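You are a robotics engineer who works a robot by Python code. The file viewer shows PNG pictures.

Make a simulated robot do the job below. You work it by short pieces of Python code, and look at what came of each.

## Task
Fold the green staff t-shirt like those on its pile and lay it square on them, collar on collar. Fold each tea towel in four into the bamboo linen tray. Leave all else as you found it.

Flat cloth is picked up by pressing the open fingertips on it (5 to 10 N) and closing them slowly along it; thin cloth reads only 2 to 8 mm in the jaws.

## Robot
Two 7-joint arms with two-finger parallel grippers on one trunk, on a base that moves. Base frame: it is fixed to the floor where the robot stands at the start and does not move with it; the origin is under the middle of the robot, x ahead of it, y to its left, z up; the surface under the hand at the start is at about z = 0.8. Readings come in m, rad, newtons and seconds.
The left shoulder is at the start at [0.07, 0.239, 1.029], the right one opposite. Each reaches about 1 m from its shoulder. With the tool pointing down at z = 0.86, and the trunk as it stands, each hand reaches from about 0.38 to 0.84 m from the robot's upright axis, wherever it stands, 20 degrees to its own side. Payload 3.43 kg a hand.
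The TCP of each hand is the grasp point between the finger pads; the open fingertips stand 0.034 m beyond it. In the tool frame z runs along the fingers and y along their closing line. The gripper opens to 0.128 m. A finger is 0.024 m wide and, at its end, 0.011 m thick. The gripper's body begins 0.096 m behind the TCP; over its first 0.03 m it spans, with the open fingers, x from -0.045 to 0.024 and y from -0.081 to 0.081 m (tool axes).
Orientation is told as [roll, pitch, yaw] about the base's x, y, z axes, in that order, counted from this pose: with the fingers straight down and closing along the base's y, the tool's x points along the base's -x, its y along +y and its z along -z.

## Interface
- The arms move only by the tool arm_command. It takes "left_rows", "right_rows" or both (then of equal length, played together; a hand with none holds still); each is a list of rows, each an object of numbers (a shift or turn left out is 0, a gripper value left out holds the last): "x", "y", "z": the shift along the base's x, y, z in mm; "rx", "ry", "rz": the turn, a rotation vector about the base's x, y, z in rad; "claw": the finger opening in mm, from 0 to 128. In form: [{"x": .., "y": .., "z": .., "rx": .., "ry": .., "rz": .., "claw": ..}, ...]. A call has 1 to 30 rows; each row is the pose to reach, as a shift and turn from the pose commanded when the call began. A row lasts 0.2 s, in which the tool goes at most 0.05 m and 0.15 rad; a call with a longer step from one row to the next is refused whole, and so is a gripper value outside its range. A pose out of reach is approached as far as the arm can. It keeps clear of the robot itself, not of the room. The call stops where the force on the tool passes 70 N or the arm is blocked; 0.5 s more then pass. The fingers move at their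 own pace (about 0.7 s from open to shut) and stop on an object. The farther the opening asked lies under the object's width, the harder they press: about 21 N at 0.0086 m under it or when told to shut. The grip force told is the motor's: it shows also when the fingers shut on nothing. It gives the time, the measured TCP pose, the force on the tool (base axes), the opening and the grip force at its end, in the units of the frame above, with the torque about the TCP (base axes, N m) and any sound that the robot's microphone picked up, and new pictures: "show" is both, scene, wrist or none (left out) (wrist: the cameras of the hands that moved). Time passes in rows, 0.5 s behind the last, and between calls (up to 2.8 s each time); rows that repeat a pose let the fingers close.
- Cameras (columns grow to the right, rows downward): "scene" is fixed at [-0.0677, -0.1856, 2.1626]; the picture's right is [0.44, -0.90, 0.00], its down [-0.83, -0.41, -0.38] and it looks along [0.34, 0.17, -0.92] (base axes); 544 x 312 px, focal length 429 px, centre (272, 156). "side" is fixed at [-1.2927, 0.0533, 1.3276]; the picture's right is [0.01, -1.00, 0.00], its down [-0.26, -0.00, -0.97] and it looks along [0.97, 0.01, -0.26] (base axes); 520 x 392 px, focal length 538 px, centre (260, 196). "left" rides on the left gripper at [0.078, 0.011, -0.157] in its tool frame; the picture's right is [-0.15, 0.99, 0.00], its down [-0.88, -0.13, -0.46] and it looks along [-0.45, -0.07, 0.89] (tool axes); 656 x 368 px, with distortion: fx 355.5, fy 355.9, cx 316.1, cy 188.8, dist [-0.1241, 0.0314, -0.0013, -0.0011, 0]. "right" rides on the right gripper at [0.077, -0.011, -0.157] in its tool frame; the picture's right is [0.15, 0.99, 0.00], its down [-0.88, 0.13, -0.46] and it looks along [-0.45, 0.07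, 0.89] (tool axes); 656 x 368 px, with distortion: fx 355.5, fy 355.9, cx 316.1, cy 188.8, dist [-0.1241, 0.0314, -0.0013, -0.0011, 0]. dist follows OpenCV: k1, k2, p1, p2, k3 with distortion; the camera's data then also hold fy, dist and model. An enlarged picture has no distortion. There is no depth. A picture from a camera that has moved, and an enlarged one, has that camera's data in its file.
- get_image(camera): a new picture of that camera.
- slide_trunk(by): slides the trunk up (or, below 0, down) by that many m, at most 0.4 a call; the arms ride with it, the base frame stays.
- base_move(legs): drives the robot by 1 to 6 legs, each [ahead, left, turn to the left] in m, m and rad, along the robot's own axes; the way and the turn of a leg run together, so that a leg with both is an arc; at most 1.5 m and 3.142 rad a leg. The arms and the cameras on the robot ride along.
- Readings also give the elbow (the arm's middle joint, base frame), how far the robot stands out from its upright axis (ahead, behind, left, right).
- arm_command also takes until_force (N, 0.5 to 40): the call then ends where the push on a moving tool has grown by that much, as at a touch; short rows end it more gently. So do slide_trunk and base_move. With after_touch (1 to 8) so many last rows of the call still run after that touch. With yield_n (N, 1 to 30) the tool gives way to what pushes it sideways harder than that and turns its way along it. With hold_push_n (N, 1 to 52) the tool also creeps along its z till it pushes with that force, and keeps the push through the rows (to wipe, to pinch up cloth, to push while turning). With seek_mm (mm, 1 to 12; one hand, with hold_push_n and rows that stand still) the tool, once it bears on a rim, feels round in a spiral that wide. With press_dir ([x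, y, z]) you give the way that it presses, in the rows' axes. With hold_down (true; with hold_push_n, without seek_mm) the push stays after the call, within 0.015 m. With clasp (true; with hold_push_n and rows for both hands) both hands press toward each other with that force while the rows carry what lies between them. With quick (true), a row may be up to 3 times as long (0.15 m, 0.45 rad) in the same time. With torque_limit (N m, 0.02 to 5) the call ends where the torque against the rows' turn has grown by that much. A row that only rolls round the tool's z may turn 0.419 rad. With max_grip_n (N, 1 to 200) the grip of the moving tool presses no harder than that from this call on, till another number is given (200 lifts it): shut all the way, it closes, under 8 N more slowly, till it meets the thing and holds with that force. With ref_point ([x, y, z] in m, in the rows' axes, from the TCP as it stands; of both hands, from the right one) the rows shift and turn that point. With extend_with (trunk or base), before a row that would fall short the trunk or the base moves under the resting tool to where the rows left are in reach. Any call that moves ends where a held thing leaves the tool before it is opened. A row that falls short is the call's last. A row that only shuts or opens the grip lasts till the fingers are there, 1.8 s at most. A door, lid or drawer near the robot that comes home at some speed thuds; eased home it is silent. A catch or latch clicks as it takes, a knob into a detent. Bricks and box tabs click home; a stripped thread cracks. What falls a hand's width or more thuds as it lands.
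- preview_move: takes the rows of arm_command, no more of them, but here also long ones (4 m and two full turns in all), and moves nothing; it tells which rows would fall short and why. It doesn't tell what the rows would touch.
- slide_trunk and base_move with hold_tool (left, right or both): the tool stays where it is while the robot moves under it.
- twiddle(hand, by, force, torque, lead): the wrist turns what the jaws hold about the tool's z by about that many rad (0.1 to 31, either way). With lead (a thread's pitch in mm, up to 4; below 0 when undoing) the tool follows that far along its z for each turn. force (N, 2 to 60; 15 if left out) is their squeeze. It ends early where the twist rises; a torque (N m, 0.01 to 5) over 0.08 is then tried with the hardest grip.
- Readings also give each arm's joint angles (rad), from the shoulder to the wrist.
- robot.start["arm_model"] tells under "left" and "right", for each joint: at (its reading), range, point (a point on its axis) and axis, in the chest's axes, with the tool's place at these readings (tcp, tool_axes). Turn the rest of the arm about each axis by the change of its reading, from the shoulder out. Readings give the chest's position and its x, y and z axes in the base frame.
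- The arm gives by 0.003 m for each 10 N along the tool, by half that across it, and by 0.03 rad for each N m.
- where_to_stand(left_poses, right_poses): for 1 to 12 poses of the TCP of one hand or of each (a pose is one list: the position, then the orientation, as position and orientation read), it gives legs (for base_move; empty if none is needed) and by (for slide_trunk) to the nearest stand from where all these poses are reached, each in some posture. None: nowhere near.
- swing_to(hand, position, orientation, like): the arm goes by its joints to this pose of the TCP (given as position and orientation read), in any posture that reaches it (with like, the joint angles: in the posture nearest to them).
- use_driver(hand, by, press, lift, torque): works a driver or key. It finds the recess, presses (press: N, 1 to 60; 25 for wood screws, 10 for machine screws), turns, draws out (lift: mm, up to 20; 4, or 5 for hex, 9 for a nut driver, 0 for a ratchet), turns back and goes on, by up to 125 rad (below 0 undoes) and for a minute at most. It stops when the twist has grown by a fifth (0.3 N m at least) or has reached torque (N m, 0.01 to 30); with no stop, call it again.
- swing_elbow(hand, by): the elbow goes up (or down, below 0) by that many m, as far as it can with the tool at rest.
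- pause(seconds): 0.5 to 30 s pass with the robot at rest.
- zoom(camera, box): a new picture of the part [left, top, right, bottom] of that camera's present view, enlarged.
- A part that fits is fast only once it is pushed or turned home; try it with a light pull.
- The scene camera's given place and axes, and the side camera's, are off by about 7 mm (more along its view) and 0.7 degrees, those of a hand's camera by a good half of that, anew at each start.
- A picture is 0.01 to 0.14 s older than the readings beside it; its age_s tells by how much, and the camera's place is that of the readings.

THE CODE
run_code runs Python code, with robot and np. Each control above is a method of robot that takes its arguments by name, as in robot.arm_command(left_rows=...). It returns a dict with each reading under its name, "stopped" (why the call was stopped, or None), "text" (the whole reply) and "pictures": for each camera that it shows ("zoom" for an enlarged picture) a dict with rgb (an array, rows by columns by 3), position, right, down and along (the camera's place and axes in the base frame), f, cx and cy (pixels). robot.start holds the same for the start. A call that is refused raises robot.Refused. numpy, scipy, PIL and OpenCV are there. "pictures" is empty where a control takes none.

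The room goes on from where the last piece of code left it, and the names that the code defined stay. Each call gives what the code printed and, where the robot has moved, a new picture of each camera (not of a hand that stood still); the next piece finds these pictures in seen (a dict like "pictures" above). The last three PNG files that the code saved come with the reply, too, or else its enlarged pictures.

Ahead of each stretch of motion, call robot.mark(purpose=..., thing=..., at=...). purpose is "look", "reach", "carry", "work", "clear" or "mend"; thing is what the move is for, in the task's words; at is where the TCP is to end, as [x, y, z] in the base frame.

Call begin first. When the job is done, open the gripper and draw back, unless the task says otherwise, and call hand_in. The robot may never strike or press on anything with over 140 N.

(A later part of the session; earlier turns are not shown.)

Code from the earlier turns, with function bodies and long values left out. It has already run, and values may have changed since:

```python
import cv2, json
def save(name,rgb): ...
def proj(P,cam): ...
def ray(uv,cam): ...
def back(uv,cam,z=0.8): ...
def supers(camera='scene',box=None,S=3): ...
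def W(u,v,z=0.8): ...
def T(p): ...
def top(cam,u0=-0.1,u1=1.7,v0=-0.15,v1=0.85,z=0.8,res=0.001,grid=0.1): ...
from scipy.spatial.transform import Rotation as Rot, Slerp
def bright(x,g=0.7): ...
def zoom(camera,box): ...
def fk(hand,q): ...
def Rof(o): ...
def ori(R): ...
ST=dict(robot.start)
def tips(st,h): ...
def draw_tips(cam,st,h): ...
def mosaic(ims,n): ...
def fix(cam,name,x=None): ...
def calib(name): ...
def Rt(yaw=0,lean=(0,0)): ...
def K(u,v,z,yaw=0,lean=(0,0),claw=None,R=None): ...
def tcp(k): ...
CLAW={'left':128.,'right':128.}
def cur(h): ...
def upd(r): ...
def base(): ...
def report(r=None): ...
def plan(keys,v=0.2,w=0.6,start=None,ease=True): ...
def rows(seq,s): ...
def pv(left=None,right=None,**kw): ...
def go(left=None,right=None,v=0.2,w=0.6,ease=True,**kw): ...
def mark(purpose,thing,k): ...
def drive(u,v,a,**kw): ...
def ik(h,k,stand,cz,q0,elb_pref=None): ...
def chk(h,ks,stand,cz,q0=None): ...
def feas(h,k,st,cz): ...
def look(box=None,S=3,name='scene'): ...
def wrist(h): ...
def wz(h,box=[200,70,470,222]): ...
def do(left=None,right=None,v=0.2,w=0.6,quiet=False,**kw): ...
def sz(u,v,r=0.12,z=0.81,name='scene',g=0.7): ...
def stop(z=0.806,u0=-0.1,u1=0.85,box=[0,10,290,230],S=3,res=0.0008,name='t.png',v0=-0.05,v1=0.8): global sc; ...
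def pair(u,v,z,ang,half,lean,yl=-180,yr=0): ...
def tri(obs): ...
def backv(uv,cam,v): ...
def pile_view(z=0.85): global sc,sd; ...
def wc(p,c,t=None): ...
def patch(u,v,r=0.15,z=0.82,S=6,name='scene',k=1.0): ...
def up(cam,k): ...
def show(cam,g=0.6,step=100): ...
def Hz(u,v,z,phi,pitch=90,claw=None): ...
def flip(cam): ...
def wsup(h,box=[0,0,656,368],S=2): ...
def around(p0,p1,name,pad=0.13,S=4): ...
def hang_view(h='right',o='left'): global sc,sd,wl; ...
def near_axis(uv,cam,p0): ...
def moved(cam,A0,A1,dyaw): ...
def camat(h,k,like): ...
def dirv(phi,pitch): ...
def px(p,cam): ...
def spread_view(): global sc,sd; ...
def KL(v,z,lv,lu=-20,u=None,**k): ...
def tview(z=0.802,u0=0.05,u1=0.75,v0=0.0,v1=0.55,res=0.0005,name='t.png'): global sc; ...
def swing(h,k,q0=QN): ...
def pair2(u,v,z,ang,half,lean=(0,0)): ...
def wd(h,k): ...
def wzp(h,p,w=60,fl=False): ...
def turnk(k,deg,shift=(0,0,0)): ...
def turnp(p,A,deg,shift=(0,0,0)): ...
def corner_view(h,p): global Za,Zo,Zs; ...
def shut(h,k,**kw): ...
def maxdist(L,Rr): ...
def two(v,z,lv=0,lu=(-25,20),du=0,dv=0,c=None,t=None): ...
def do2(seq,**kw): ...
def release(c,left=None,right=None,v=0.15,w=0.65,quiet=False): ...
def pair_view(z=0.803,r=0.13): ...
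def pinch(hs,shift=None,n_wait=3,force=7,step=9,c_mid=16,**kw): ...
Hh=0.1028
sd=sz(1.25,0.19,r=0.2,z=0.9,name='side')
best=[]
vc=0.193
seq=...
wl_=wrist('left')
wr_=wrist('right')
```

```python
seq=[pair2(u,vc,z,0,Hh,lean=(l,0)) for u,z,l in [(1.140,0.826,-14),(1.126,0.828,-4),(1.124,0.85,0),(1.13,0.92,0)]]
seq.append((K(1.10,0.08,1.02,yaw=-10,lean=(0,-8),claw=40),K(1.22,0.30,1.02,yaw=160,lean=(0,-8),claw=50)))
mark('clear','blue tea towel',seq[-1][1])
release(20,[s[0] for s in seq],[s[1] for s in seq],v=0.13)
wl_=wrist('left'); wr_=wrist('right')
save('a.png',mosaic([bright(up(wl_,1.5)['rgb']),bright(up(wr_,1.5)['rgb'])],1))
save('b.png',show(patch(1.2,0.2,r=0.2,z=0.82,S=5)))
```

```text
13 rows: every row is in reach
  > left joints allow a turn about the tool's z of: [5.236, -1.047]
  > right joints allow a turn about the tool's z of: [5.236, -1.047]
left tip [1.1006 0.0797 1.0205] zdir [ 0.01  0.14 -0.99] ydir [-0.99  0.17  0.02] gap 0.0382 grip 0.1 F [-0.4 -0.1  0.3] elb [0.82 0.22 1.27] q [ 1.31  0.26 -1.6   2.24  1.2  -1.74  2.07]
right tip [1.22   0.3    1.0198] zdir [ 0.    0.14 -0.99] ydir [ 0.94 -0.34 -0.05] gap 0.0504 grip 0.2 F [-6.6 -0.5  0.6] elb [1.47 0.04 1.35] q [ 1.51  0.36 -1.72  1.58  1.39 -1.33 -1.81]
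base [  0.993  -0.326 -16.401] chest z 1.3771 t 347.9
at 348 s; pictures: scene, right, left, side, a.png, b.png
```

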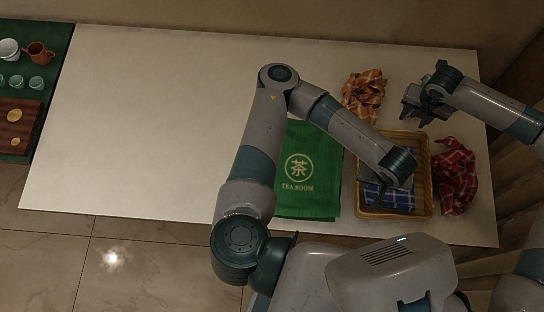

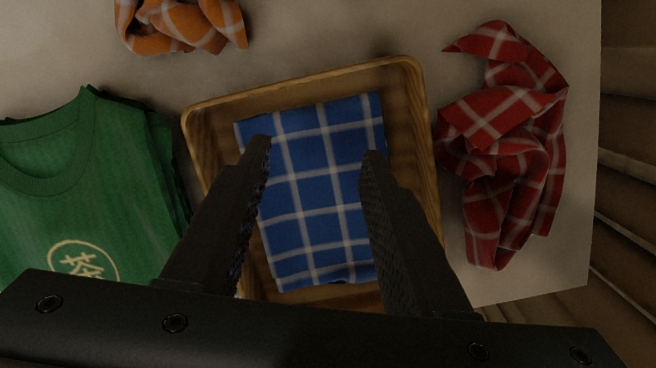

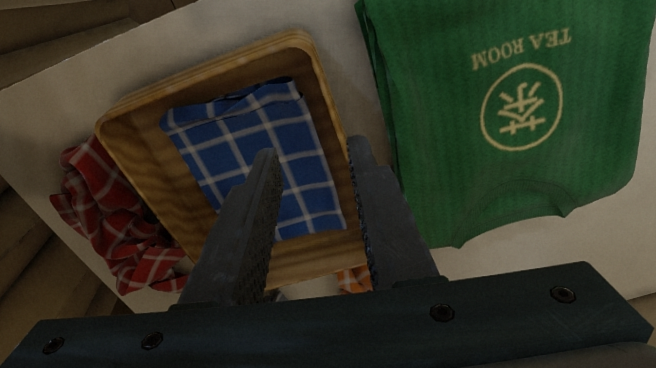

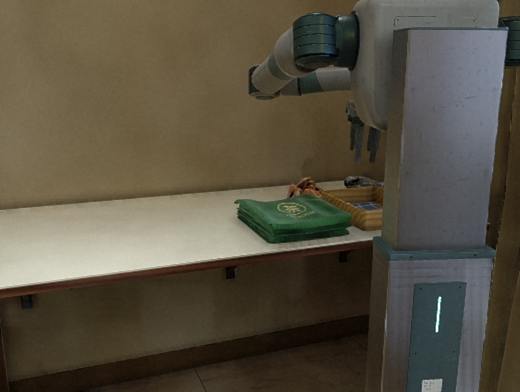

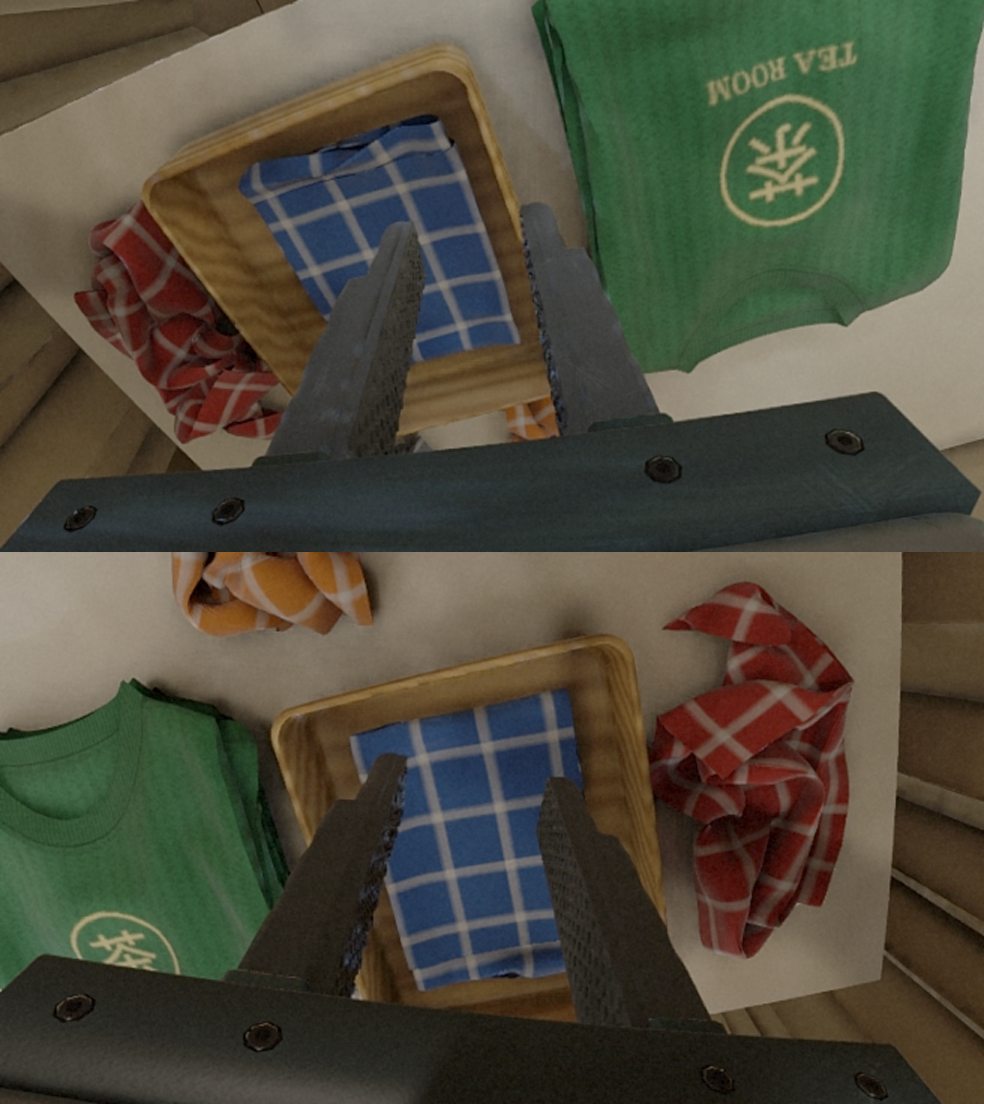

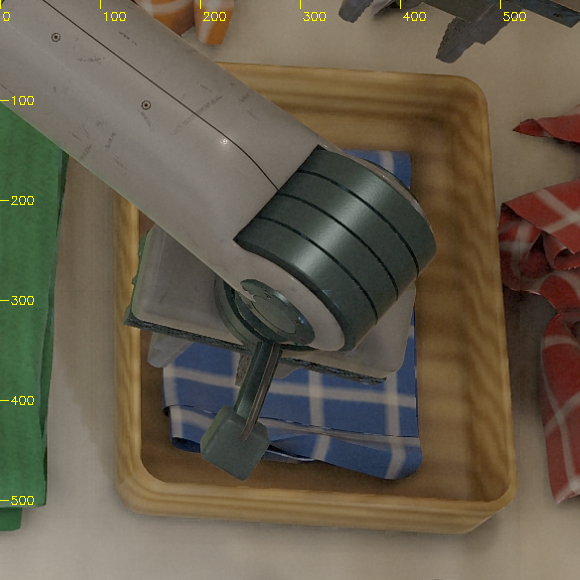

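```python
wl_=wsup('left',[100,30,400,280],S=3); wr_=wsup('right',[400,0,620,290],S=4)
save('a.png',top(wl_,1.07,1.33,0.03,0.35,z=0.812,res=0.0004,grid=0.02))
save('b.png',show(wr_))
sc=patch(1.42,0.22,r=0.17,z=0.83,S=6); save('c.png',show(sc))
```

```text
at 348 s; pictures: a.png, b.png, c.png
```

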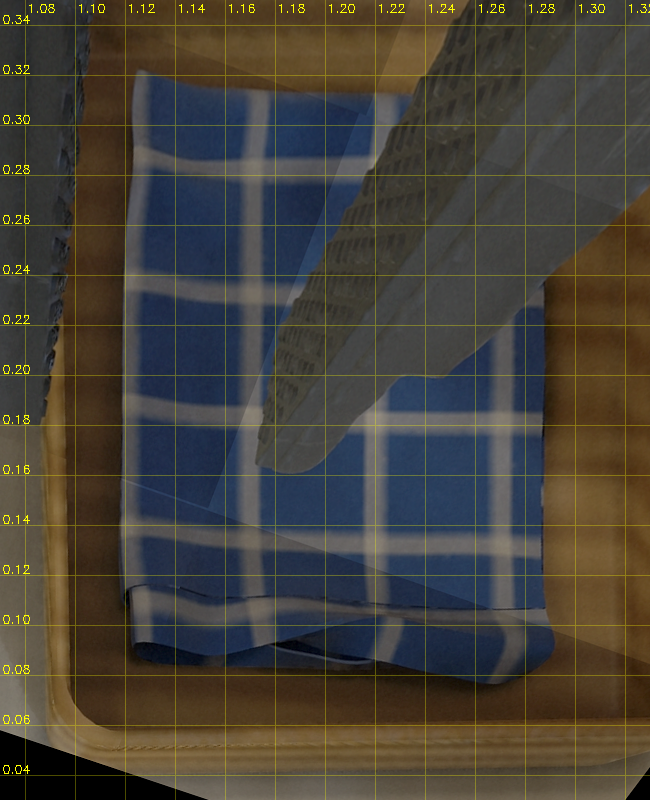

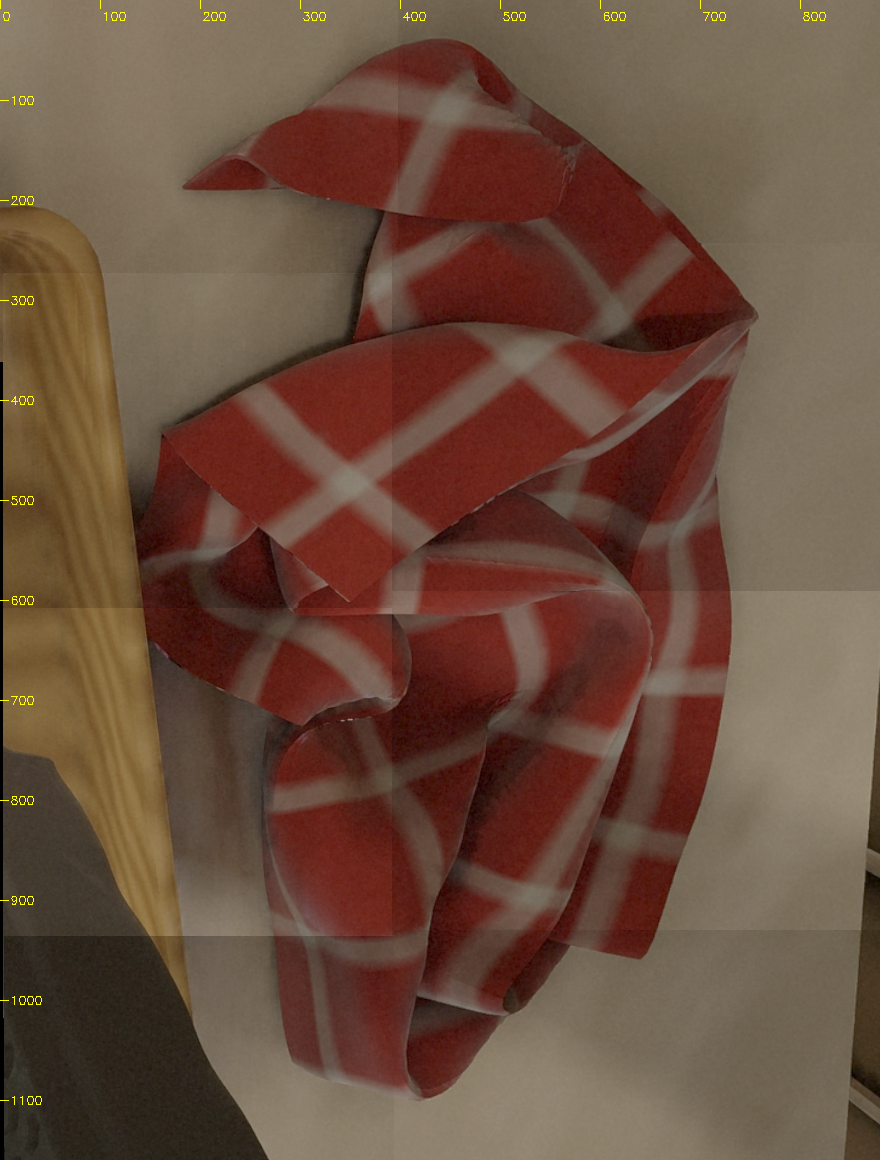

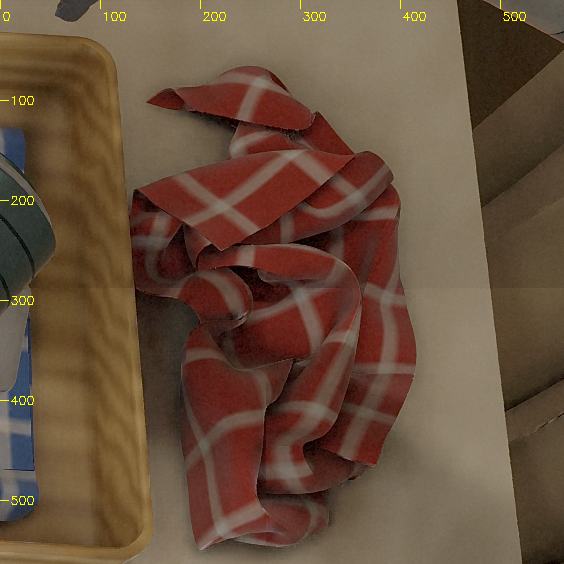

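```python
for n,a,b in [('corner',(350,601),(222,250)),('cross',(348,487),(220,207)),('edge1',(163,433),(134,190)),('cross2',(517,355),(289,160)),('s1',(268,538),(186,228)),('s2',(424,543),(252,232)),('tipfar',(184,187),(147,103)),('c3',(642,958),(375,465)),('ridge',(295,612),(200,266))]:
    p,e=tri([(np.array(a),wr_),(np.array(b),sc)]); print(n,T(p).round(3),e)
print(ST.get('stands out'), [k for k in ST if 'stand' in k])
```

```text
corner [1.382 0.231 0.848] [array([-13.2,   1.2]), array([ 6.1, -0.6])]
cross [1.386 0.26  0.841] [array([-14.2,   1.8]), array([ 6.4, -0.7])]
edge1 [1.349 0.278 0.812] [array([-11.3,   0.5]), array([5.5, 0.2])]
cross2 [1.421 0.286 0.854] [array([-19. ,   4.8]), array([ 7.7, -1.8])]
s1 [1.368 0.248 0.834] [array([-10.1,   0.7]), array([ 4.8, -0.2])]
s2 [1.4   0.243 0.849] [array([-18. ,   2.6]), array([ 8. , -1.2])]
tipfar [1.365 0.341 0.797] [array([-11.6,   1.2]), array([5.4, 0. ])]
c3 [1.453 0.113 0.854] [array([-17.2,   0.9]), array([ 8.1, -1.6])]
ridge [1.374 0.226 0.834] [array([-9. ,  0.6]), array([ 4.4, -0.3])]
[0.74, 0.3, 0.39, 0.43] ['stands out']
at 348 s; pictures: none, as the robot has not moved
```

```python
wl_=flip(wsup('left',[30,120,230,310],S=5)); save('a.png',show(wl_,g=0.5))
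print(T(wl_['position']),T(wr_['position']),T(sc['position']))
for z in(0.83,0.85,0.87): print(z,px(back(np.array((350,601)),wr_,z),wl_),T(back(np.array((350,601)),wr_,z)).round(3),T(back(np.array((222,250)),sc,z)).round(3))
```

```text
[ 1.07510015 -0.02244793  1.1979    ] [1.23607825 0.34956563 1.2198    ] [ 0.85762405 -0.31671537  2.16887849]
0.83 (np.int64(449), np.int64(360)) [1.393 0.225 0.83 ] [1.386 0.238 0.83 ]
0.85 (np.int64(435), np.int64(300)) [1.385 0.231 0.85 ] [1.378 0.23  0.85 ]
0.87 (np.int64(421), np.int64(235)) [1.377 0.238 0.87 ] [1.37  0.221 0.87 ]
at 348 s; pictures: a.png
```

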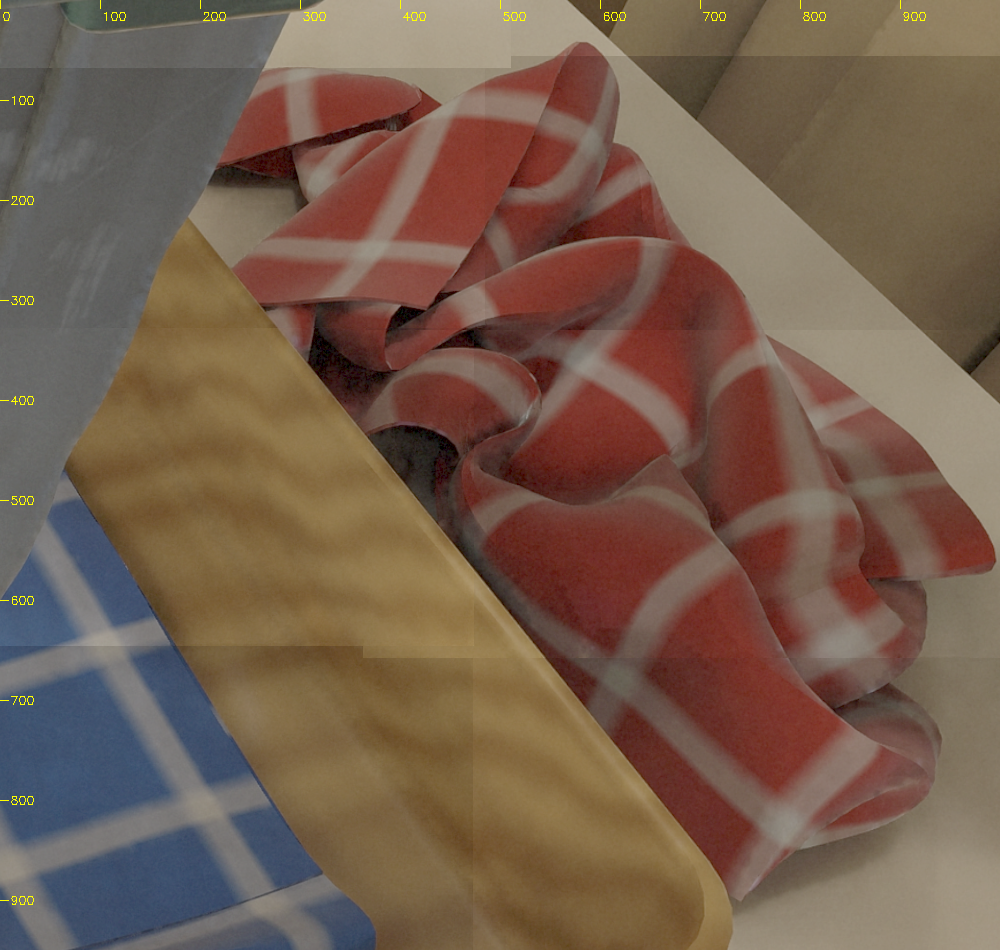

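```python
for n,a,b in [('corner',(350,601),(428,308)),('cross',(348,487),(373,250)),('cross2',(517,355),(450,108)),('s1',(268,538),(333,299)),('s2',(424,543),(465,254)),('c3',(642,958),(994,568)),('ridge',(295,612),(388,368)),('peak',(757,316),(583,43)),('c3s',(570,945),(922,573)),('c3t',(685,847),(965,483))]:
    p,e=tri([(np.array(a),wr_),(np.array(b),wl_)]); print(n,T(p).round(3),e)
```

```text
corner [1.385 0.231 0.848] [array([-4.2, -1.2]), array([ 4.4, -1.2])]
cross [1.388 0.26  0.841] [array([-3.5, -0.9]), array([ 3.4, -0.9])]
cross2 [1.423 0.287 0.859] [array([-0.6, -0.1]), array([ 0.5, -0.2])]
s1 [1.369 0.249 0.839] [array([0.4, 0.1]), array([-0.3, -0. ])]
s2 [1.403 0.243 0.85 ] [array([-4. , -1.1]), array([ 3.9, -1.1])]
c3 [1.457 0.112 0.85 ] [array([-8.3, -3.5]), array([10.9, -2.9])]
ridge [1.376 0.226 0.833] [array([-5.1, -1.5]), array([ 5.5, -1.3])]
peak [1.466 0.289 0.87 ] [array([-19.8,  -3.5]), array([15.3, -6.2])]
c3s [1.441 0.117 0.848] [array([-1.1, -0.5]), array([ 1.5, -0.5])]
c3t [1.476 0.139 0.842] [array([ 0., -0.]), array([-0.1, -0.1])]
at 348 s; pictures: none, as the robot has not moved
```

```python
def Ed(p,phi,pitch,back_=0.0,claw=None,side=0):
    """edge-in pose, jaws one over the other; p in table axes; camera on the right of the fingers (side=180: left)"""
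    a=np.radians(phi); k=K(*p,yaw=phi+side,lean=(-pitch*np.cos(a),-pitch*np.sin(a)),claw=claw); k['p']=k['p']-back_*k['R'][:,2]; return k
g=(1.453,0.136,0.844)
path=[K(1.36,0.17,1.0,yaw=120,lean=(-5,-30),claw=44),Ed((1.44,0.10,0.92),80,55,0.03,40),Ed(g,80,62,0.065,38)]
chk('right',path+[Ed(g,80,62)],base(),ST['chest position'][2])
pv(right=path); print(wd('right',path[-1]))
k=path[-1]; print(T(tcp(k)+k['R']@np.array([0.077,-0.011,-0.157])))
```

```text
right [1.36 0.17 1.  ] err 0.000 0.000 q [ 1.2   0.88 -1.57  2.23  0.7  -1.34 -0.93] elbow [ 1.62 -0.15  1.27]
right [1.44 0.08 0.94] err 0.000 0.000 q [ 0.63  1.19 -1.53  2.32 -0.33 -1.06  0.06] elbow [ 1.65 -0.33  1.22]
right [1.44 0.08 0.87] err 0.000 0.000 q [ 0.49  1.1  -1.55  2.1  -0.68 -1.    0.29] elbow [ 1.63 -0.33  1.18]
right [1.45 0.14 0.84] err 0.000 0.000 q [ 0.55  1.   -1.53  1.92 -0.63 -0.9   0.3 ] elbow [ 1.61 -0.3   1.16]
16 rows: every row is in reach
0.424
[ 1.49047646 -0.09488579  0.97389714]
at 348 s; pictures: scene, side
```

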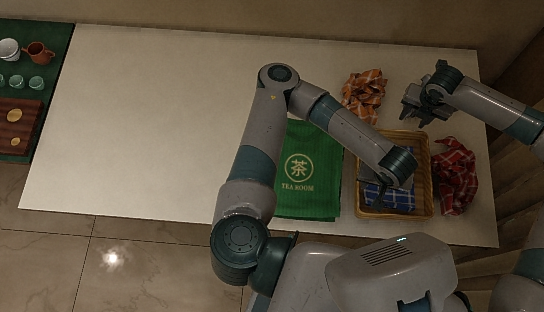

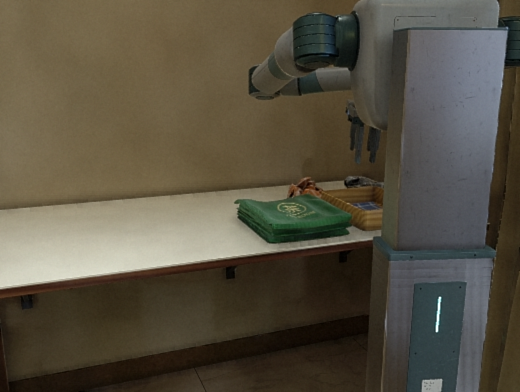

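```python
for st in[(0.88,-0.31,0),(0.82,-0.31,0),(0.78,-0.31,0)]:
    print(st); chk('right',[K(1.22,0.30,1.02,yaw=160,lean=(0,-8))]+path+[Ed(g,80,62),Ed((1.43,0.12,1.0),80,45),K(1.35,0.15,1.25,yaw=90,lean=(0,-25)),K(1.05,0.3,1.45,yaw=90,lean=(0,-25))],st,ST['chest position'][2])
```

```text
(0.88, -0.31, 0)
right [1.22 0.3  1.02] err 0.000 0.000 q [ 1.52  0.96 -1.75  1.83  1.37 -1.28 -1.88] elbow [1.45 0.03 1.36]
right [1.36 0.17 1.  ] err 0.000 0.000 q [ 1.36  1.53 -1.85  2.3   0.69 -0.99 -1.01] elbow [ 1.55 -0.2   1.36]
right [1.44 0.08 0.94] err 0.000 0.000 q [ 1.38  1.71 -2.52  2.21 -0.74 -0.82  0.62] elbow [ 1.55 -0.29  1.36]
right [1.44 0.08 0.87] err 0.000 0.000 q [ 1.06  1.4  -2.52  1.99 -0.98 -1.19  1.01] elbow [ 1.54 -0.18  1.31]
right [1.45 0.14 0.84] err 0.000 0.000 q [ 1.07  1.29 -2.47  1.84 -0.9  -1.14  1.07] elbow [ 1.53 -0.13  1.29]
right [1.43 0.12 1.  ] err 0.000 0.000 q [ 1.01  1.76 -1.79  2.32  0.03 -0.69  0.06] elbow [ 1.55 -0.29  1.4 ]
right [1.35 0.15 1.25] err 0.000 0.000 q [ 0.26  1.96 -0.16  2.31  1.64 -1.07 -0.85] elbow [ 1.52 -0.25  1.54]
right [1.05 0.3  1.45] err 0.001 0.008 q [-0.93  2.52  1.56  1.78  1.76 -1.64 -0.41] elbow [1.35 0.05 1.6 ]
(0.82, -0.31, 0)
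right [1.22 0.3  1.02] err 0.000 0.000 q [ 1.52  1.05 -1.74  1.78  1.4  -1.26 -2.03] elbow [ 1.42 -0.    1.36]
right [1.36 0.17 1.  ] err 0.000 0.000 q [ 1.43  1.62 -1.9   2.19  0.81 -0.86 -1.22] elbow [ 1.49 -0.24  1.36]
right [1.44 0.08 0.94] err 0.000 0.000 q [ 1.51  1.83 -2.52  2.08 -0.79 -0.56  0.63] elbow [ 1.48 -0.34  1.36]
right [1.44 0.08 0.87] err 0.000 0.000 q [ 1.1   1.47 -2.52  1.86 -1.08 -1.05  1.15] elbow [ 1.49 -0.2   1.33]
right [1.45 0.14 0.84] err 0.000 0.000 q [ 1.09  1.34 -2.48  1.71 -1.01 -1.02  1.22] elbow [ 1.47 -0.15  1.3 ]
right [1.43 0.12 1.  ] err 0.000 0.000 q [ 0.72  1.81 -1.54  2.17 -0.06 -0.49  0.19] elbow [ 1.49 -0.29  1.43]
right [1.35 0.15 1.25] err 0.000 0.000 q [ 0.97  1.72 -0.67  2.18  1.59 -1.39 -1.04] elbow [ 1.49 -0.26  1.42]
right [1.05 0.3  1.45] err 0.000 0.000 q [ 1.91  0.69 -1.13  1.79  1.58 -1.96 -0.48] elbow [1.31 0.08 1.51]
(0.78, -0.31, 0)
right [1.22 0.3  1.02] err 0.000 0.000 q [ 1.51  1.1  -1.74  1.73  1.42 -1.25 -2.13] elbow [ 1.39 -0.02  1.36]
right [1.36 0.17 1.  ] err 0.000 0.000 q [ 1.47  1.66 -1.92  2.1   0.9  -0.8  -1.37] elbow [ 1.45 -0.25  1.37]
right [1.44 0.08 0.94] err 0.000 0.001 q [ 1.61  1.9  -2.52  1.97 -0.82 -0.4   0.64] elbow [ 1.43 -0.36  1.35]
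right [1.44 0.08 0.87] err 0.000 0.000 q [ 1.12  1.5  -2.52  1.76 -1.16 -0.98  1.26] elbow [ 1.45 -0.21  1.33]
right [1.45 0.14 0.84] err 0.000 0.000 q [ 1.09  1.36 -2.49  1.61 -1.09 -0.97  1.34] elbow [ 1.44 -0.16  1.3 ]
right [1.43 0.12 1.  ] err 0.000 0.000 q [ 0.48  1.84 -1.37  2.07 -0.25 -0.37  0.42] elbow [ 1.44 -0.28  1.45]
right [1.35 0.15 1.25] err 0.000 0.000 q [-0.01  2.52 -0.61  2.09 -0.55  0.37  1.26] elbow [ 1.29 -0.22  1.71]
right [1.05 0.3  1.45] err 0.000 0.000 q [-0.4   2.52  0.73  1.79 -1.03  1.16  2.37] elbow [ 1.26 -0.08  1.7 ]
at 348 s; pictures: none, as the robot has not moved
```

```python
p3=W(1.457,0.125,0.845); p1=W(1.385,0.245,0.845)
ims=[]
for p in(p3,p1):
    for i in range(2): Zr=wzp('right',p,45); Zl=wzp('left',p,45,True); Zs=sz(*T(p)[:2],r=0.07,z=p[2])
    ims+=[show(Zr,0.5),show(Zl,0.5),show(Zs,0.5)]
save('a.png',mosaic(ims,3))
sd=sz(1.43,0.16,r=0.1,z=0.83,name='side'); save('b.png',show(sd))
```

```text
at 348 s; pictures: a.png, b.png
```

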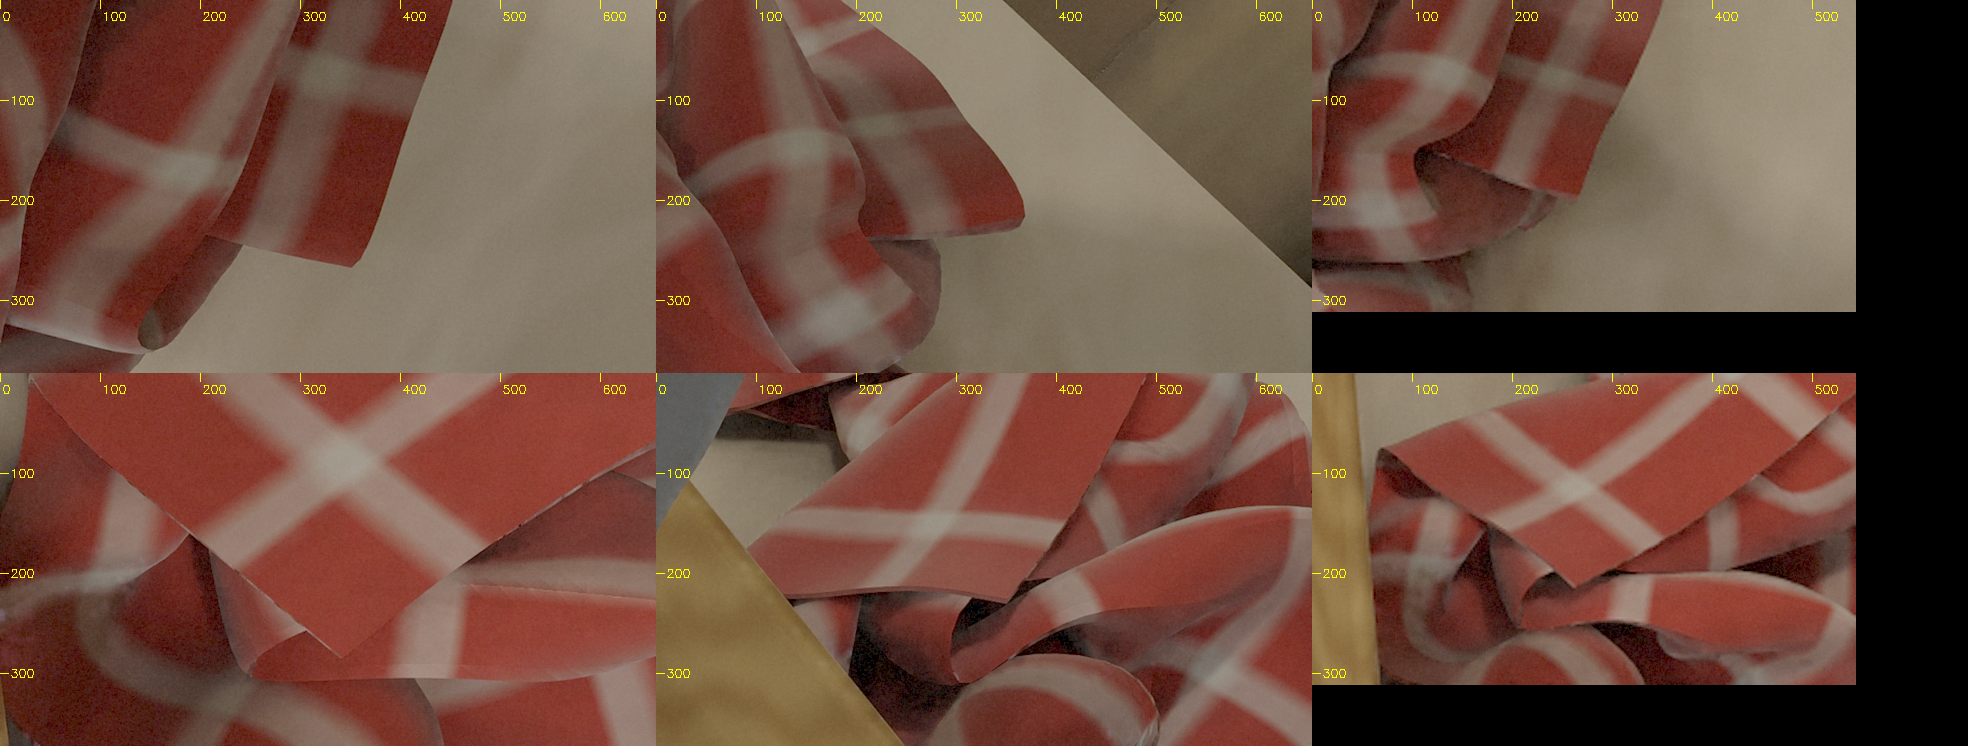

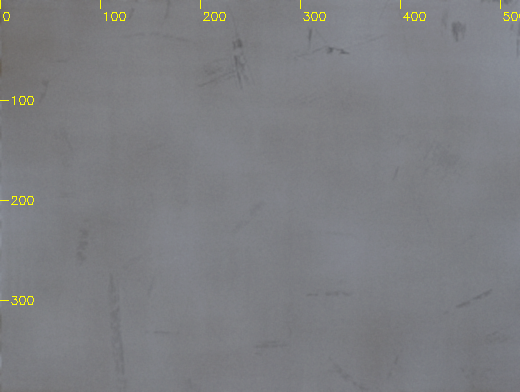

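```python
def sim(h,path,stand,start=None,q0=None,cz=None,pr=True):
    cz=ST['chest position'][2] if cz is None else cz
    pl=plan({h:path},start={h:start} if start else None)[h]; q=np.array(ST[h+'_joint angles']) if q0 is None else q0; Q=[];E=[];er_=0;dq=0
    for k in pl:
        q2,ep,er,el=ik(h,k,stand,cz,q); dq=max(dq,np.abs(q2-q).max()); q=q2; Q.append(q);E.append(el); er_=max(er_,ep+er*0.1)
    Q=np.array(Q);E=np.array(E)
    if pr: print(stand,'n',len(pl),'err %.3f'%er_,'dq %.2f'%dq,'|q6|min %.2f'%np.abs(Q[:,5]).min(),'elbow u %.2f..%.2f'%(E[:,0].min(),E[:,0].max()),'zmin %.2f'%E[:,2].min(),'end',q.round(2))
    return q
def ride(h,stand):
    b=base(); k=cur(h); d=stand[2]-b[2]; R=Rot.from_euler('z',d,degrees=True).as_matrix()
    return dict(p=W(stand[0],stand[1],0)+R@(k['p']-W(b[0],b[1],0)),R=R@k['R'],c=k['c'])
g=(1.388,0.253,0.843)
for st in[(0.85,-0.32,-16),(0.75,-0.33,-16),(0.82,-0.31,0),(0.74,-0.31,0)]:
    for phi in(62,83,105):
        s=ride('right',st)
        path=[Ed((1.36,0.24,0.94),phi+10,35,0.03,40),Ed(g,phi,43,0.06,38),Ed(g,phi,43),Ed((1.385,0.26,0.95),phi,30),K(1.36,0.24,1.2,yaw=90,lean=(0,-20)),K(1.25,0.27,1.45,yaw=90,lean=(0,-25))]
        print(phi,end=' '); sim('right',path,st,s)
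```

```text
62 (0.85, -0.32, -16) n 37 err 0.000 dq 0.19 |q6|min 0.97 elbow u 1.33..1.50 zmin 1.19 end [ 1.94  0.66 -1.25  1.56  1.6  -1.77 -0.93]
83 (0.85, -0.32, -16) n 34 err 0.000 dq 0.24 |q6|min 0.61 elbow u 1.34..1.51 zmin 1.20 end [ 1.95  0.67 -1.28  1.56  1.61 -1.75 -0.93]
105 (0.85, -0.32, -16) n 34 err 0.000 dq 0.16 |q6|min 0.28 elbow u 1.34..1.51 zmin 1.22 end [ 2.    0.68 -1.36  1.56  1.65 -1.7  -0.93]
62 (0.75, -0.33, -16) n 37 err 0.000 dq 0.21 |q6|min 0.74 elbow u 1.24..1.41 zmin 1.21 end [ 1.94  0.75 -1.29  1.38  1.59 -1.74 -1.19]
83 (0.75, -0.33, -16) n 39 err 0.000 dq 0.23 |q6|min 0.38 elbow u 1.24..1.41 zmin 1.21 end [ 1.97  0.75 -1.34  1.38  1.61 -1.72 -1.19]
105 (0.75, -0.33, -16) n 38 err 0.000 dq 0.19 |q6|min 0.40 elbow u 1.24..1.41 zmin 1.21 end [ 2.05  0.76 -1.47  1.38  1.68 -1.65 -1.19]
62 (0.82, -0.31, 0) n 42 err 0.000 dq 0.22 |q6|min 0.88 elbow u 1.20..1.49 zmin 1.27 end [ 2.    1.08 -1.23  1.75  1.63 -1.9  -0.89]
83 (0.82, -0.31, 0) n 45 err 0.000 dq 0.35 |q6|min 0.49 elbow u 1.20..1.49 zmin 1.29 end [ 2.09  1.09 -1.36  1.75  1.66 -1.85 -0.89]
105 (0.82, -0.31, 0) n 43 err 0.000 dq 0.50 |q6|min 0.05 elbow u 1.20..1.49 zmin 1.28 end [ 1.91  1.06 -1.1   1.75  1.59 -1.96 -0.89]
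62 (0.74, -0.31, 0) n 49 err 0.000 dq 0.26 |q6|min 0.66 elbow u 1.11..1.41 zmin 1.29 end [ 2.04  1.17 -1.29  1.63  1.6  -1.88 -1.11]
83 (0.74, -0.31, 0) n 48 err 0.000 dq 0.58 |q6|min 0.26 elbow u 1.12..1.41 zmin 1.30 end [ 2.25  1.18 -1.58  1.63  1.68 -1.78 -1.11]
105 (0.74, -0.31, 0) n 46 err 0.000 dq 0.72 |q6|min 0.22 elbow u 1.12..1.41 zmin 1.27 end [ 1.9   1.15 -1.09  1.63  1.55 -1.96 -1.11]
at 348 s; pictures: none, as the robot has not moved
```

```python
phi=78
mark('reach','red tea towel',Ed(g,phi,43))
r=drive(0.80,-0.326,-16.4); print(base())
do(right=[Ed((1.33,0.25,0.96),phi+15,32,0.03,42),Ed(g,phi,43,0.065,38)],v=0.25,w=0.7)
p=W(1.385,0.231,0.848)
for i in range(2): Za=wzp('right',W(*g),110); Zs=sz(1.385,0.22,r=0.1,z=0.85)
save('a.png',mosaic([show(Za),show(Zs)],2)); print(px(p,Za),px(p,Zs))
```

```text
(np.float64(0.7886034951236532), np.float64(-0.32917027687620637), np.float64(-15.598880001074612))
13 rows: every row is in reach
  > right joints allow a turn about the tool's z of: [5.411, -3.491]
left tip [0.8999 0.0794 1.0203] zdir [-0.    0.14 -0.99] ydir [-0.99  0.16  0.02] gap 0.0382 grip 0.0 F [-0.5  0.4  0.1] elb [0.61 0.22 1.27] q [ 1.31  0.26 -1.6   2.24  1.2  -1.74  2.06]
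right tip [1.3798 0.2105 0.8903] zdir [ 0.14  0.66 -0.74] ydir [-0.15 -0.72 -0.68] gap 0.0384 grip 0.1 F [-4.7 -2.2 -0.7] elb [ 1.44 -0.26  1.24] q [ 0.87  1.1  -1.44  1.76  0.41 -0.66 -0.44]
base [  0.789  -0.329 -15.599] chest z 1.3776 t 353.8
(np.int64(384), np.int64(217)) (np.int64(276), np.int64(134))
at 354 s; pictures: scene, right, left, side, a.png
```

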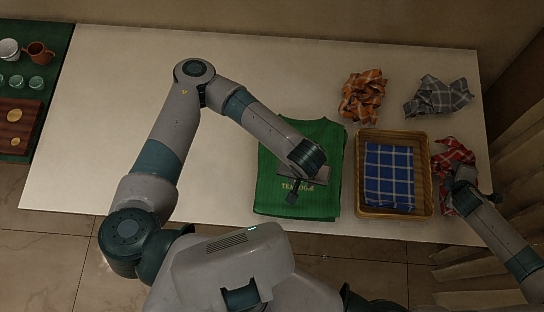

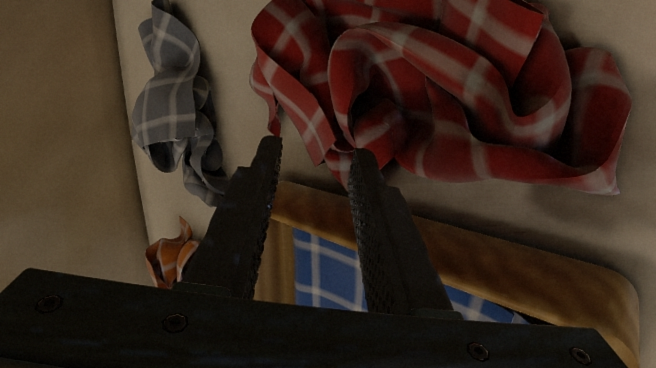

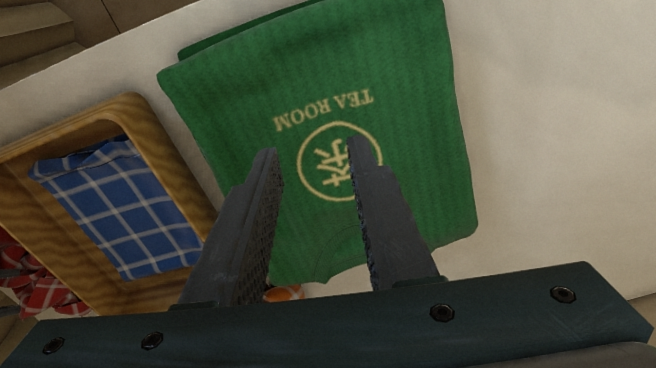

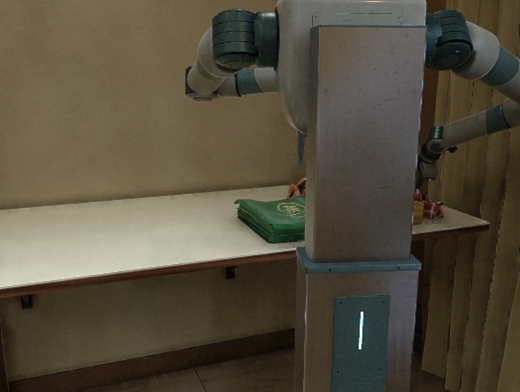

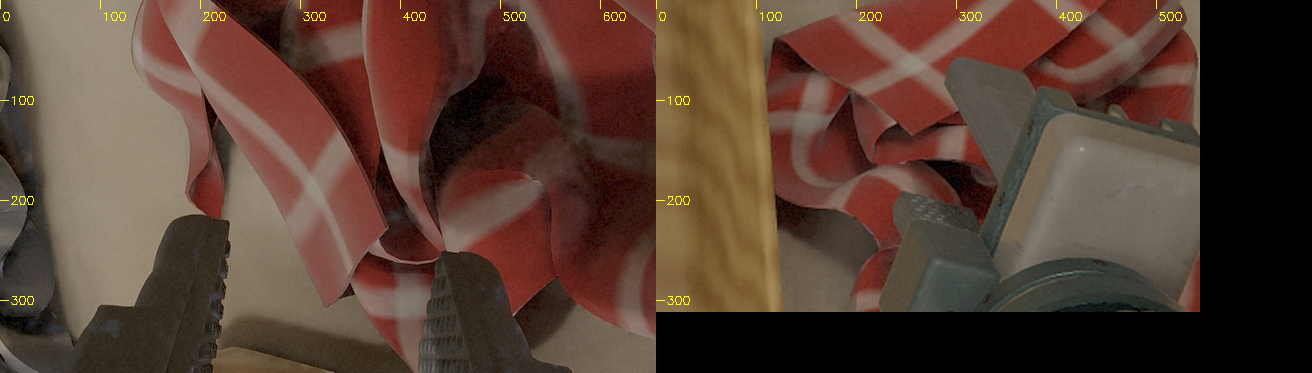

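```python
pc,e=tri([(np.array((350,601)),wr_),(np.array((428,308)),wl_),(np.array((388,229)),Za)]); print(T(pc).round(4),e)
pc2,e=tri([(np.array((350,601)),wr_),(np.array((388,229)),Za)]); print(T(pc2).round(4),e)
px_,e=tri([(np.array((348,487)),wr_),(np.array((373,250)),wl_),(np.array((310,192)),Za)]); print('cross',T(px_).round(4),e)
pr,e=tri([(np.array((295,612)),wr_),(np.array((388,368)),wl_),(np.array((440,258)),Za)]); print('ridge',T(pr).round(4),e)
ps,e=tri([(np.array((402,585)),wr_),(np.array((477,297)),wl_),(np.array((402,163)),Za)]); print('ridge stripe',T(ps).round(4),e)
kg=Ed(g,phi,43)
for n,p in[('corner',pc),('corner2',pc2),('cross',px_),('ridge',pr),('rs',ps)]: print(n,((p-kg['p'])@kg['R']*1000).round(1))
```

```text
[1.3834 0.2304 0.8483] [array([-7.6,  2.6]), array([ 2.7, -0.5]), array([-3.2, -5.4])]
[1.3837 0.2302 0.8487] [array([-5.9,  3.7]), array([-3.4, -6.1])]
cross [1.3876 0.2597 0.8426] [array([-4.7,  0.5]), array([ 2.4, -3. ]), array([ 1.4, -1.6])]
ridge [1.3744 0.2257 0.8334] [array([-8.1,  2.1]), array([ 4. , -0.8]), array([-2.8, -4.9])]
ridge stripe [1.3989 0.2306 0.8451] [array([-5. ,  3.8]), array([-0.2,  4.2]), array([-8.1, -6.4])]
corner [  0.2  13.2 -19.6]
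corner2 [  0.5  13.1 -20. ]
cross [-1.8 -4.4  4.8]
ridge [ -7.6  28.2 -13.1]
rs [ 15.3  13.  -14.9]
at 354 s; pictures: none, as the robot has not moved
```

```python
def off(k,x=0,y=0,z=0,c=None): return dict(p=k['p']+k['R']@np.array([x,y,z])/1000,R=k['R'],c=c)
def shut(h,ks,v=0.08,**kw):
    """reach the last of ks, then shut in one order"""
    ks=ks if isinstance(ks,list) else [ks]
    pl=plan({h:ks},v=v,ease=False); rr=rows(pl[h],cur(h)); rr.append(rr[-1].copy()); rr.append(rr[-1]|{'claw':0.})
    r=upd(robot.arm_command(**{h+'_rows':rr},**kw)); CLAW[h]=0.; return r
mark('reach','red tea towel',off(kg,-3,-9,3))
r=shut('right',[off(kg,-3,-2,-40),off(kg,-3,-2,-22),off(kg,-3,-9,3)],v=0.06); report(r)
for i in range(2): Za=wzp('right',W(*g),110)
save('a.png',show(Za))
```

```text
> right joints allow a turn about the tool's z of: [5.585, -3.665]
left tip [0.8994 0.0794 1.0205] zdir [-0.    0.14 -0.99] ydir [-0.99  0.16  0.02] gap 0.0382 grip 0.0 F [-0.5  0.5  0.6] elb [0.61 0.22 1.27] q [ 1.32  0.26 -1.59  2.24  1.2  -1.74  2.07]
right tip [1.3869 0.262  0.8469] zdir [ 0.14  0.67 -0.73] ydir [-0.16 -0.71 -0.68] gap 0.0 grip 14.9 F [-4.8 -2.2 -0.1] elb [ 1.42 -0.21  1.21] q [ 0.9   0.96 -1.47  1.52  0.43 -0.57 -0.46]
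base [  0.789  -0.329 -15.599] chest z 1.3763 t 356.3
at 357 s; pictures: scene, right, side, a.png
```

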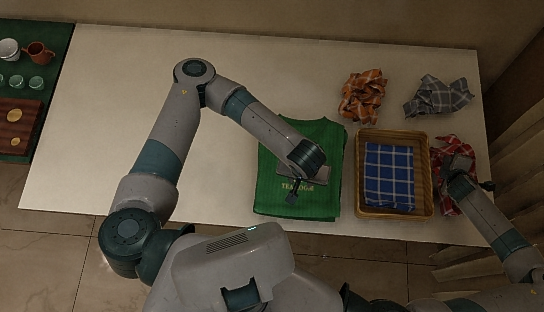

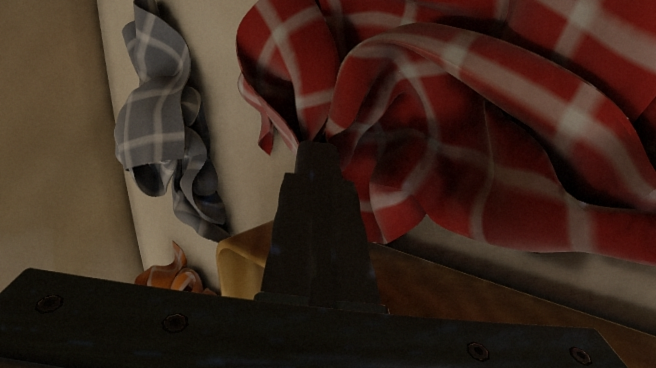

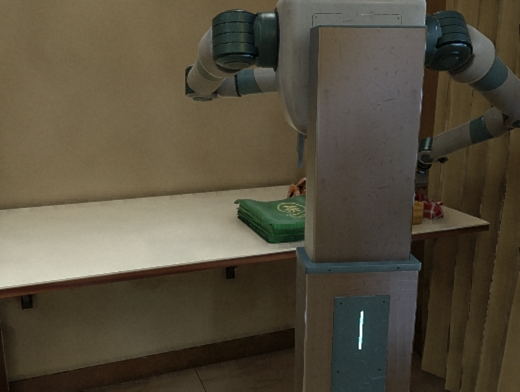

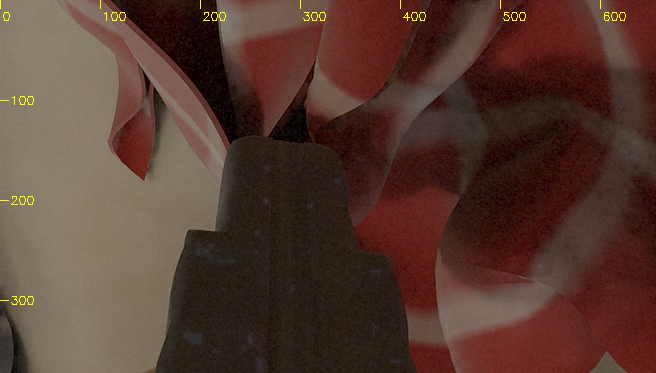

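```python
path=[Ed((1.39,0.255,0.95),80,30),K(1.40,0.22,1.2,yaw=85,lean=(-8,-20)),K(1.35,0.22,1.41,yaw=82,lean=(-15,-25)),K(1.15,0.30,1.46,yaw=75,lean=(-10,-25))]
sim('right',path,base()); pv(right=path,v=0.25)
```

```text
(np.float64(0.7887335233515959), np.float64(-0.3291146651873442), np.float64(-15.598880001074612)) n 23 err 0.000 dq 0.22 |q6|min 0.58 elbow u 1.31..1.45 zmin 1.23 end [ 2.01  0.5  -1.37  1.47  1.5  -1.8  -0.63]
23 rows: every row is in reach
at 357 s; pictures: scene, side
```

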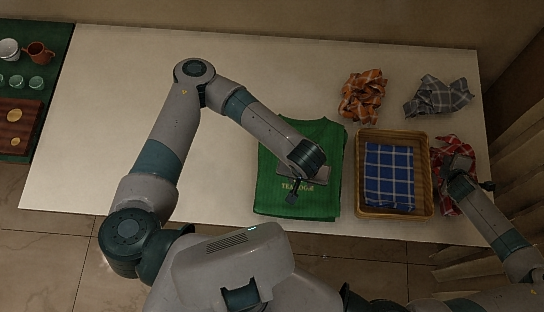

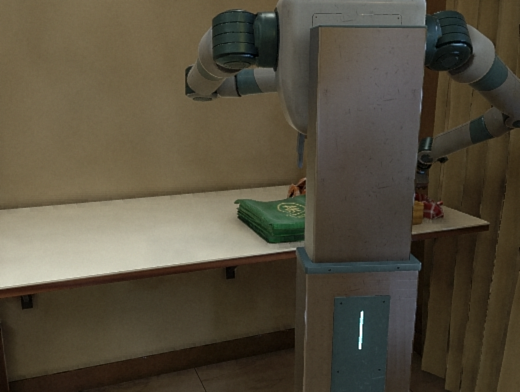

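```python
path=[Ed((1.39,0.255,0.95),80,30),K(1.40,0.22,1.2,yaw=85,lean=(-8,-20)),K(1.38,0.22,1.38,yaw=82,lean=(-15,-25)),K(1.33,0.24,1.46,yaw=80,lean=(-15,-25))]
mark('carry','red tea towel',path[-1])
do(right=path,v=0.25)
a=cur('right')['p']; b=a.copy(); b[2]=0.82
save('a.png',show(around(a,b,'scene',S=4))); save('b.png',show(around(a,b,'side',S=3,pad=0.15)))
```

```text
16 rows: every row is in reach
  > right joints allow a turn about the tool's z of: [4.014, -1.92]
left tip [0.8997 0.0791 1.0204] zdir [-0.    0.14 -0.99] ydir [-0.99  0.16  0.02] gap 0.0382 grip 0.1 F [-0.8 -0.1 -0.2] elb [0.61 0.22 1.27] q [ 1.31  0.26 -1.6   2.24  1.2  -1.74  2.07]
right tip [1.3315 0.2394 1.4603] zdir [ 0.25  0.42 -0.87] ydir [-0.11 -0.88 -0.46] gap 0.0 grip 14.8 F [-5.3 -1.4 -0.3] elb [ 1.4  -0.14  1.53] q [ 2.05  0.83 -1.41  1.58  1.46 -1.8  -0.98]
base [  0.789  -0.329 -15.599] chest z 1.3776 t 360.4
at 360 s; pictures: scene, right, side, a.png, b.png
```

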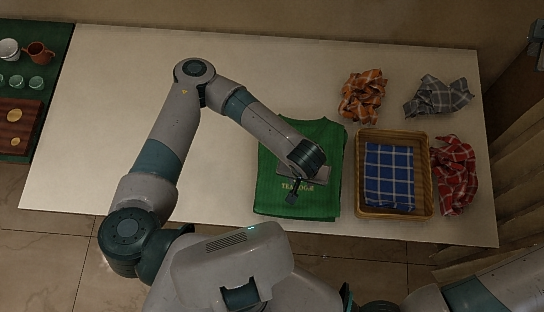

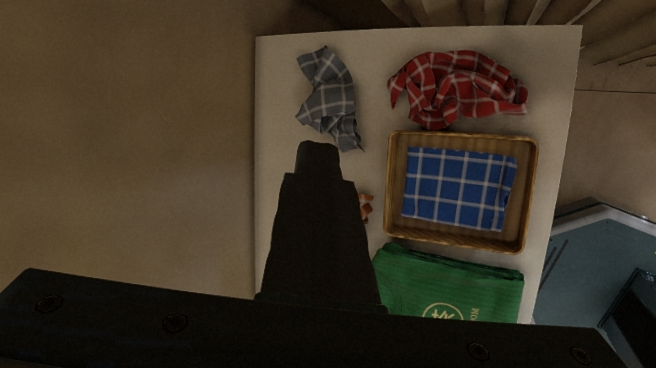

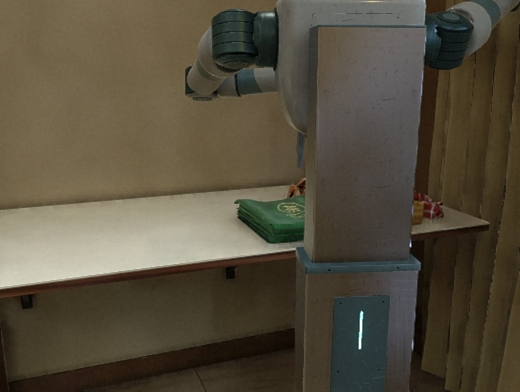

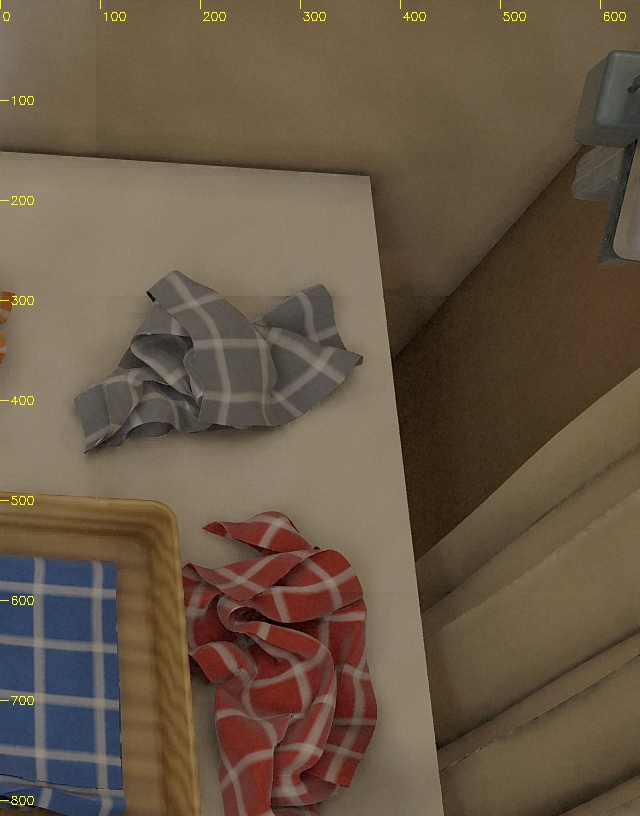

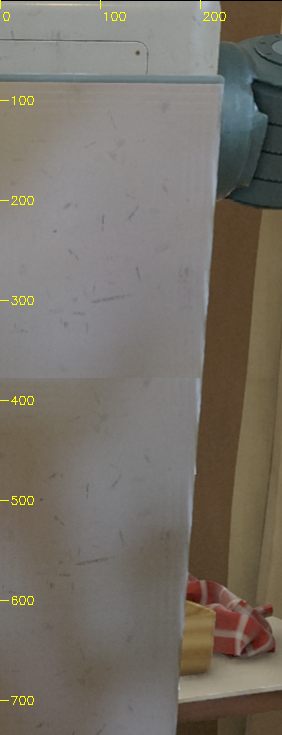

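```python
wr2=wsup('right',[375,30,545,150],S=6); save('a.png',show(wr2,0.5))
sc=patch(1.42,0.22,r=0.15,z=0.83,S=6); save('b.png',show(up(sc,2),0.5))
print(T(wr2['position']))
```

```text
[1.3593816  0.15243234 1.6457    ]
at 360 s; pictures: a.png, b.png
```

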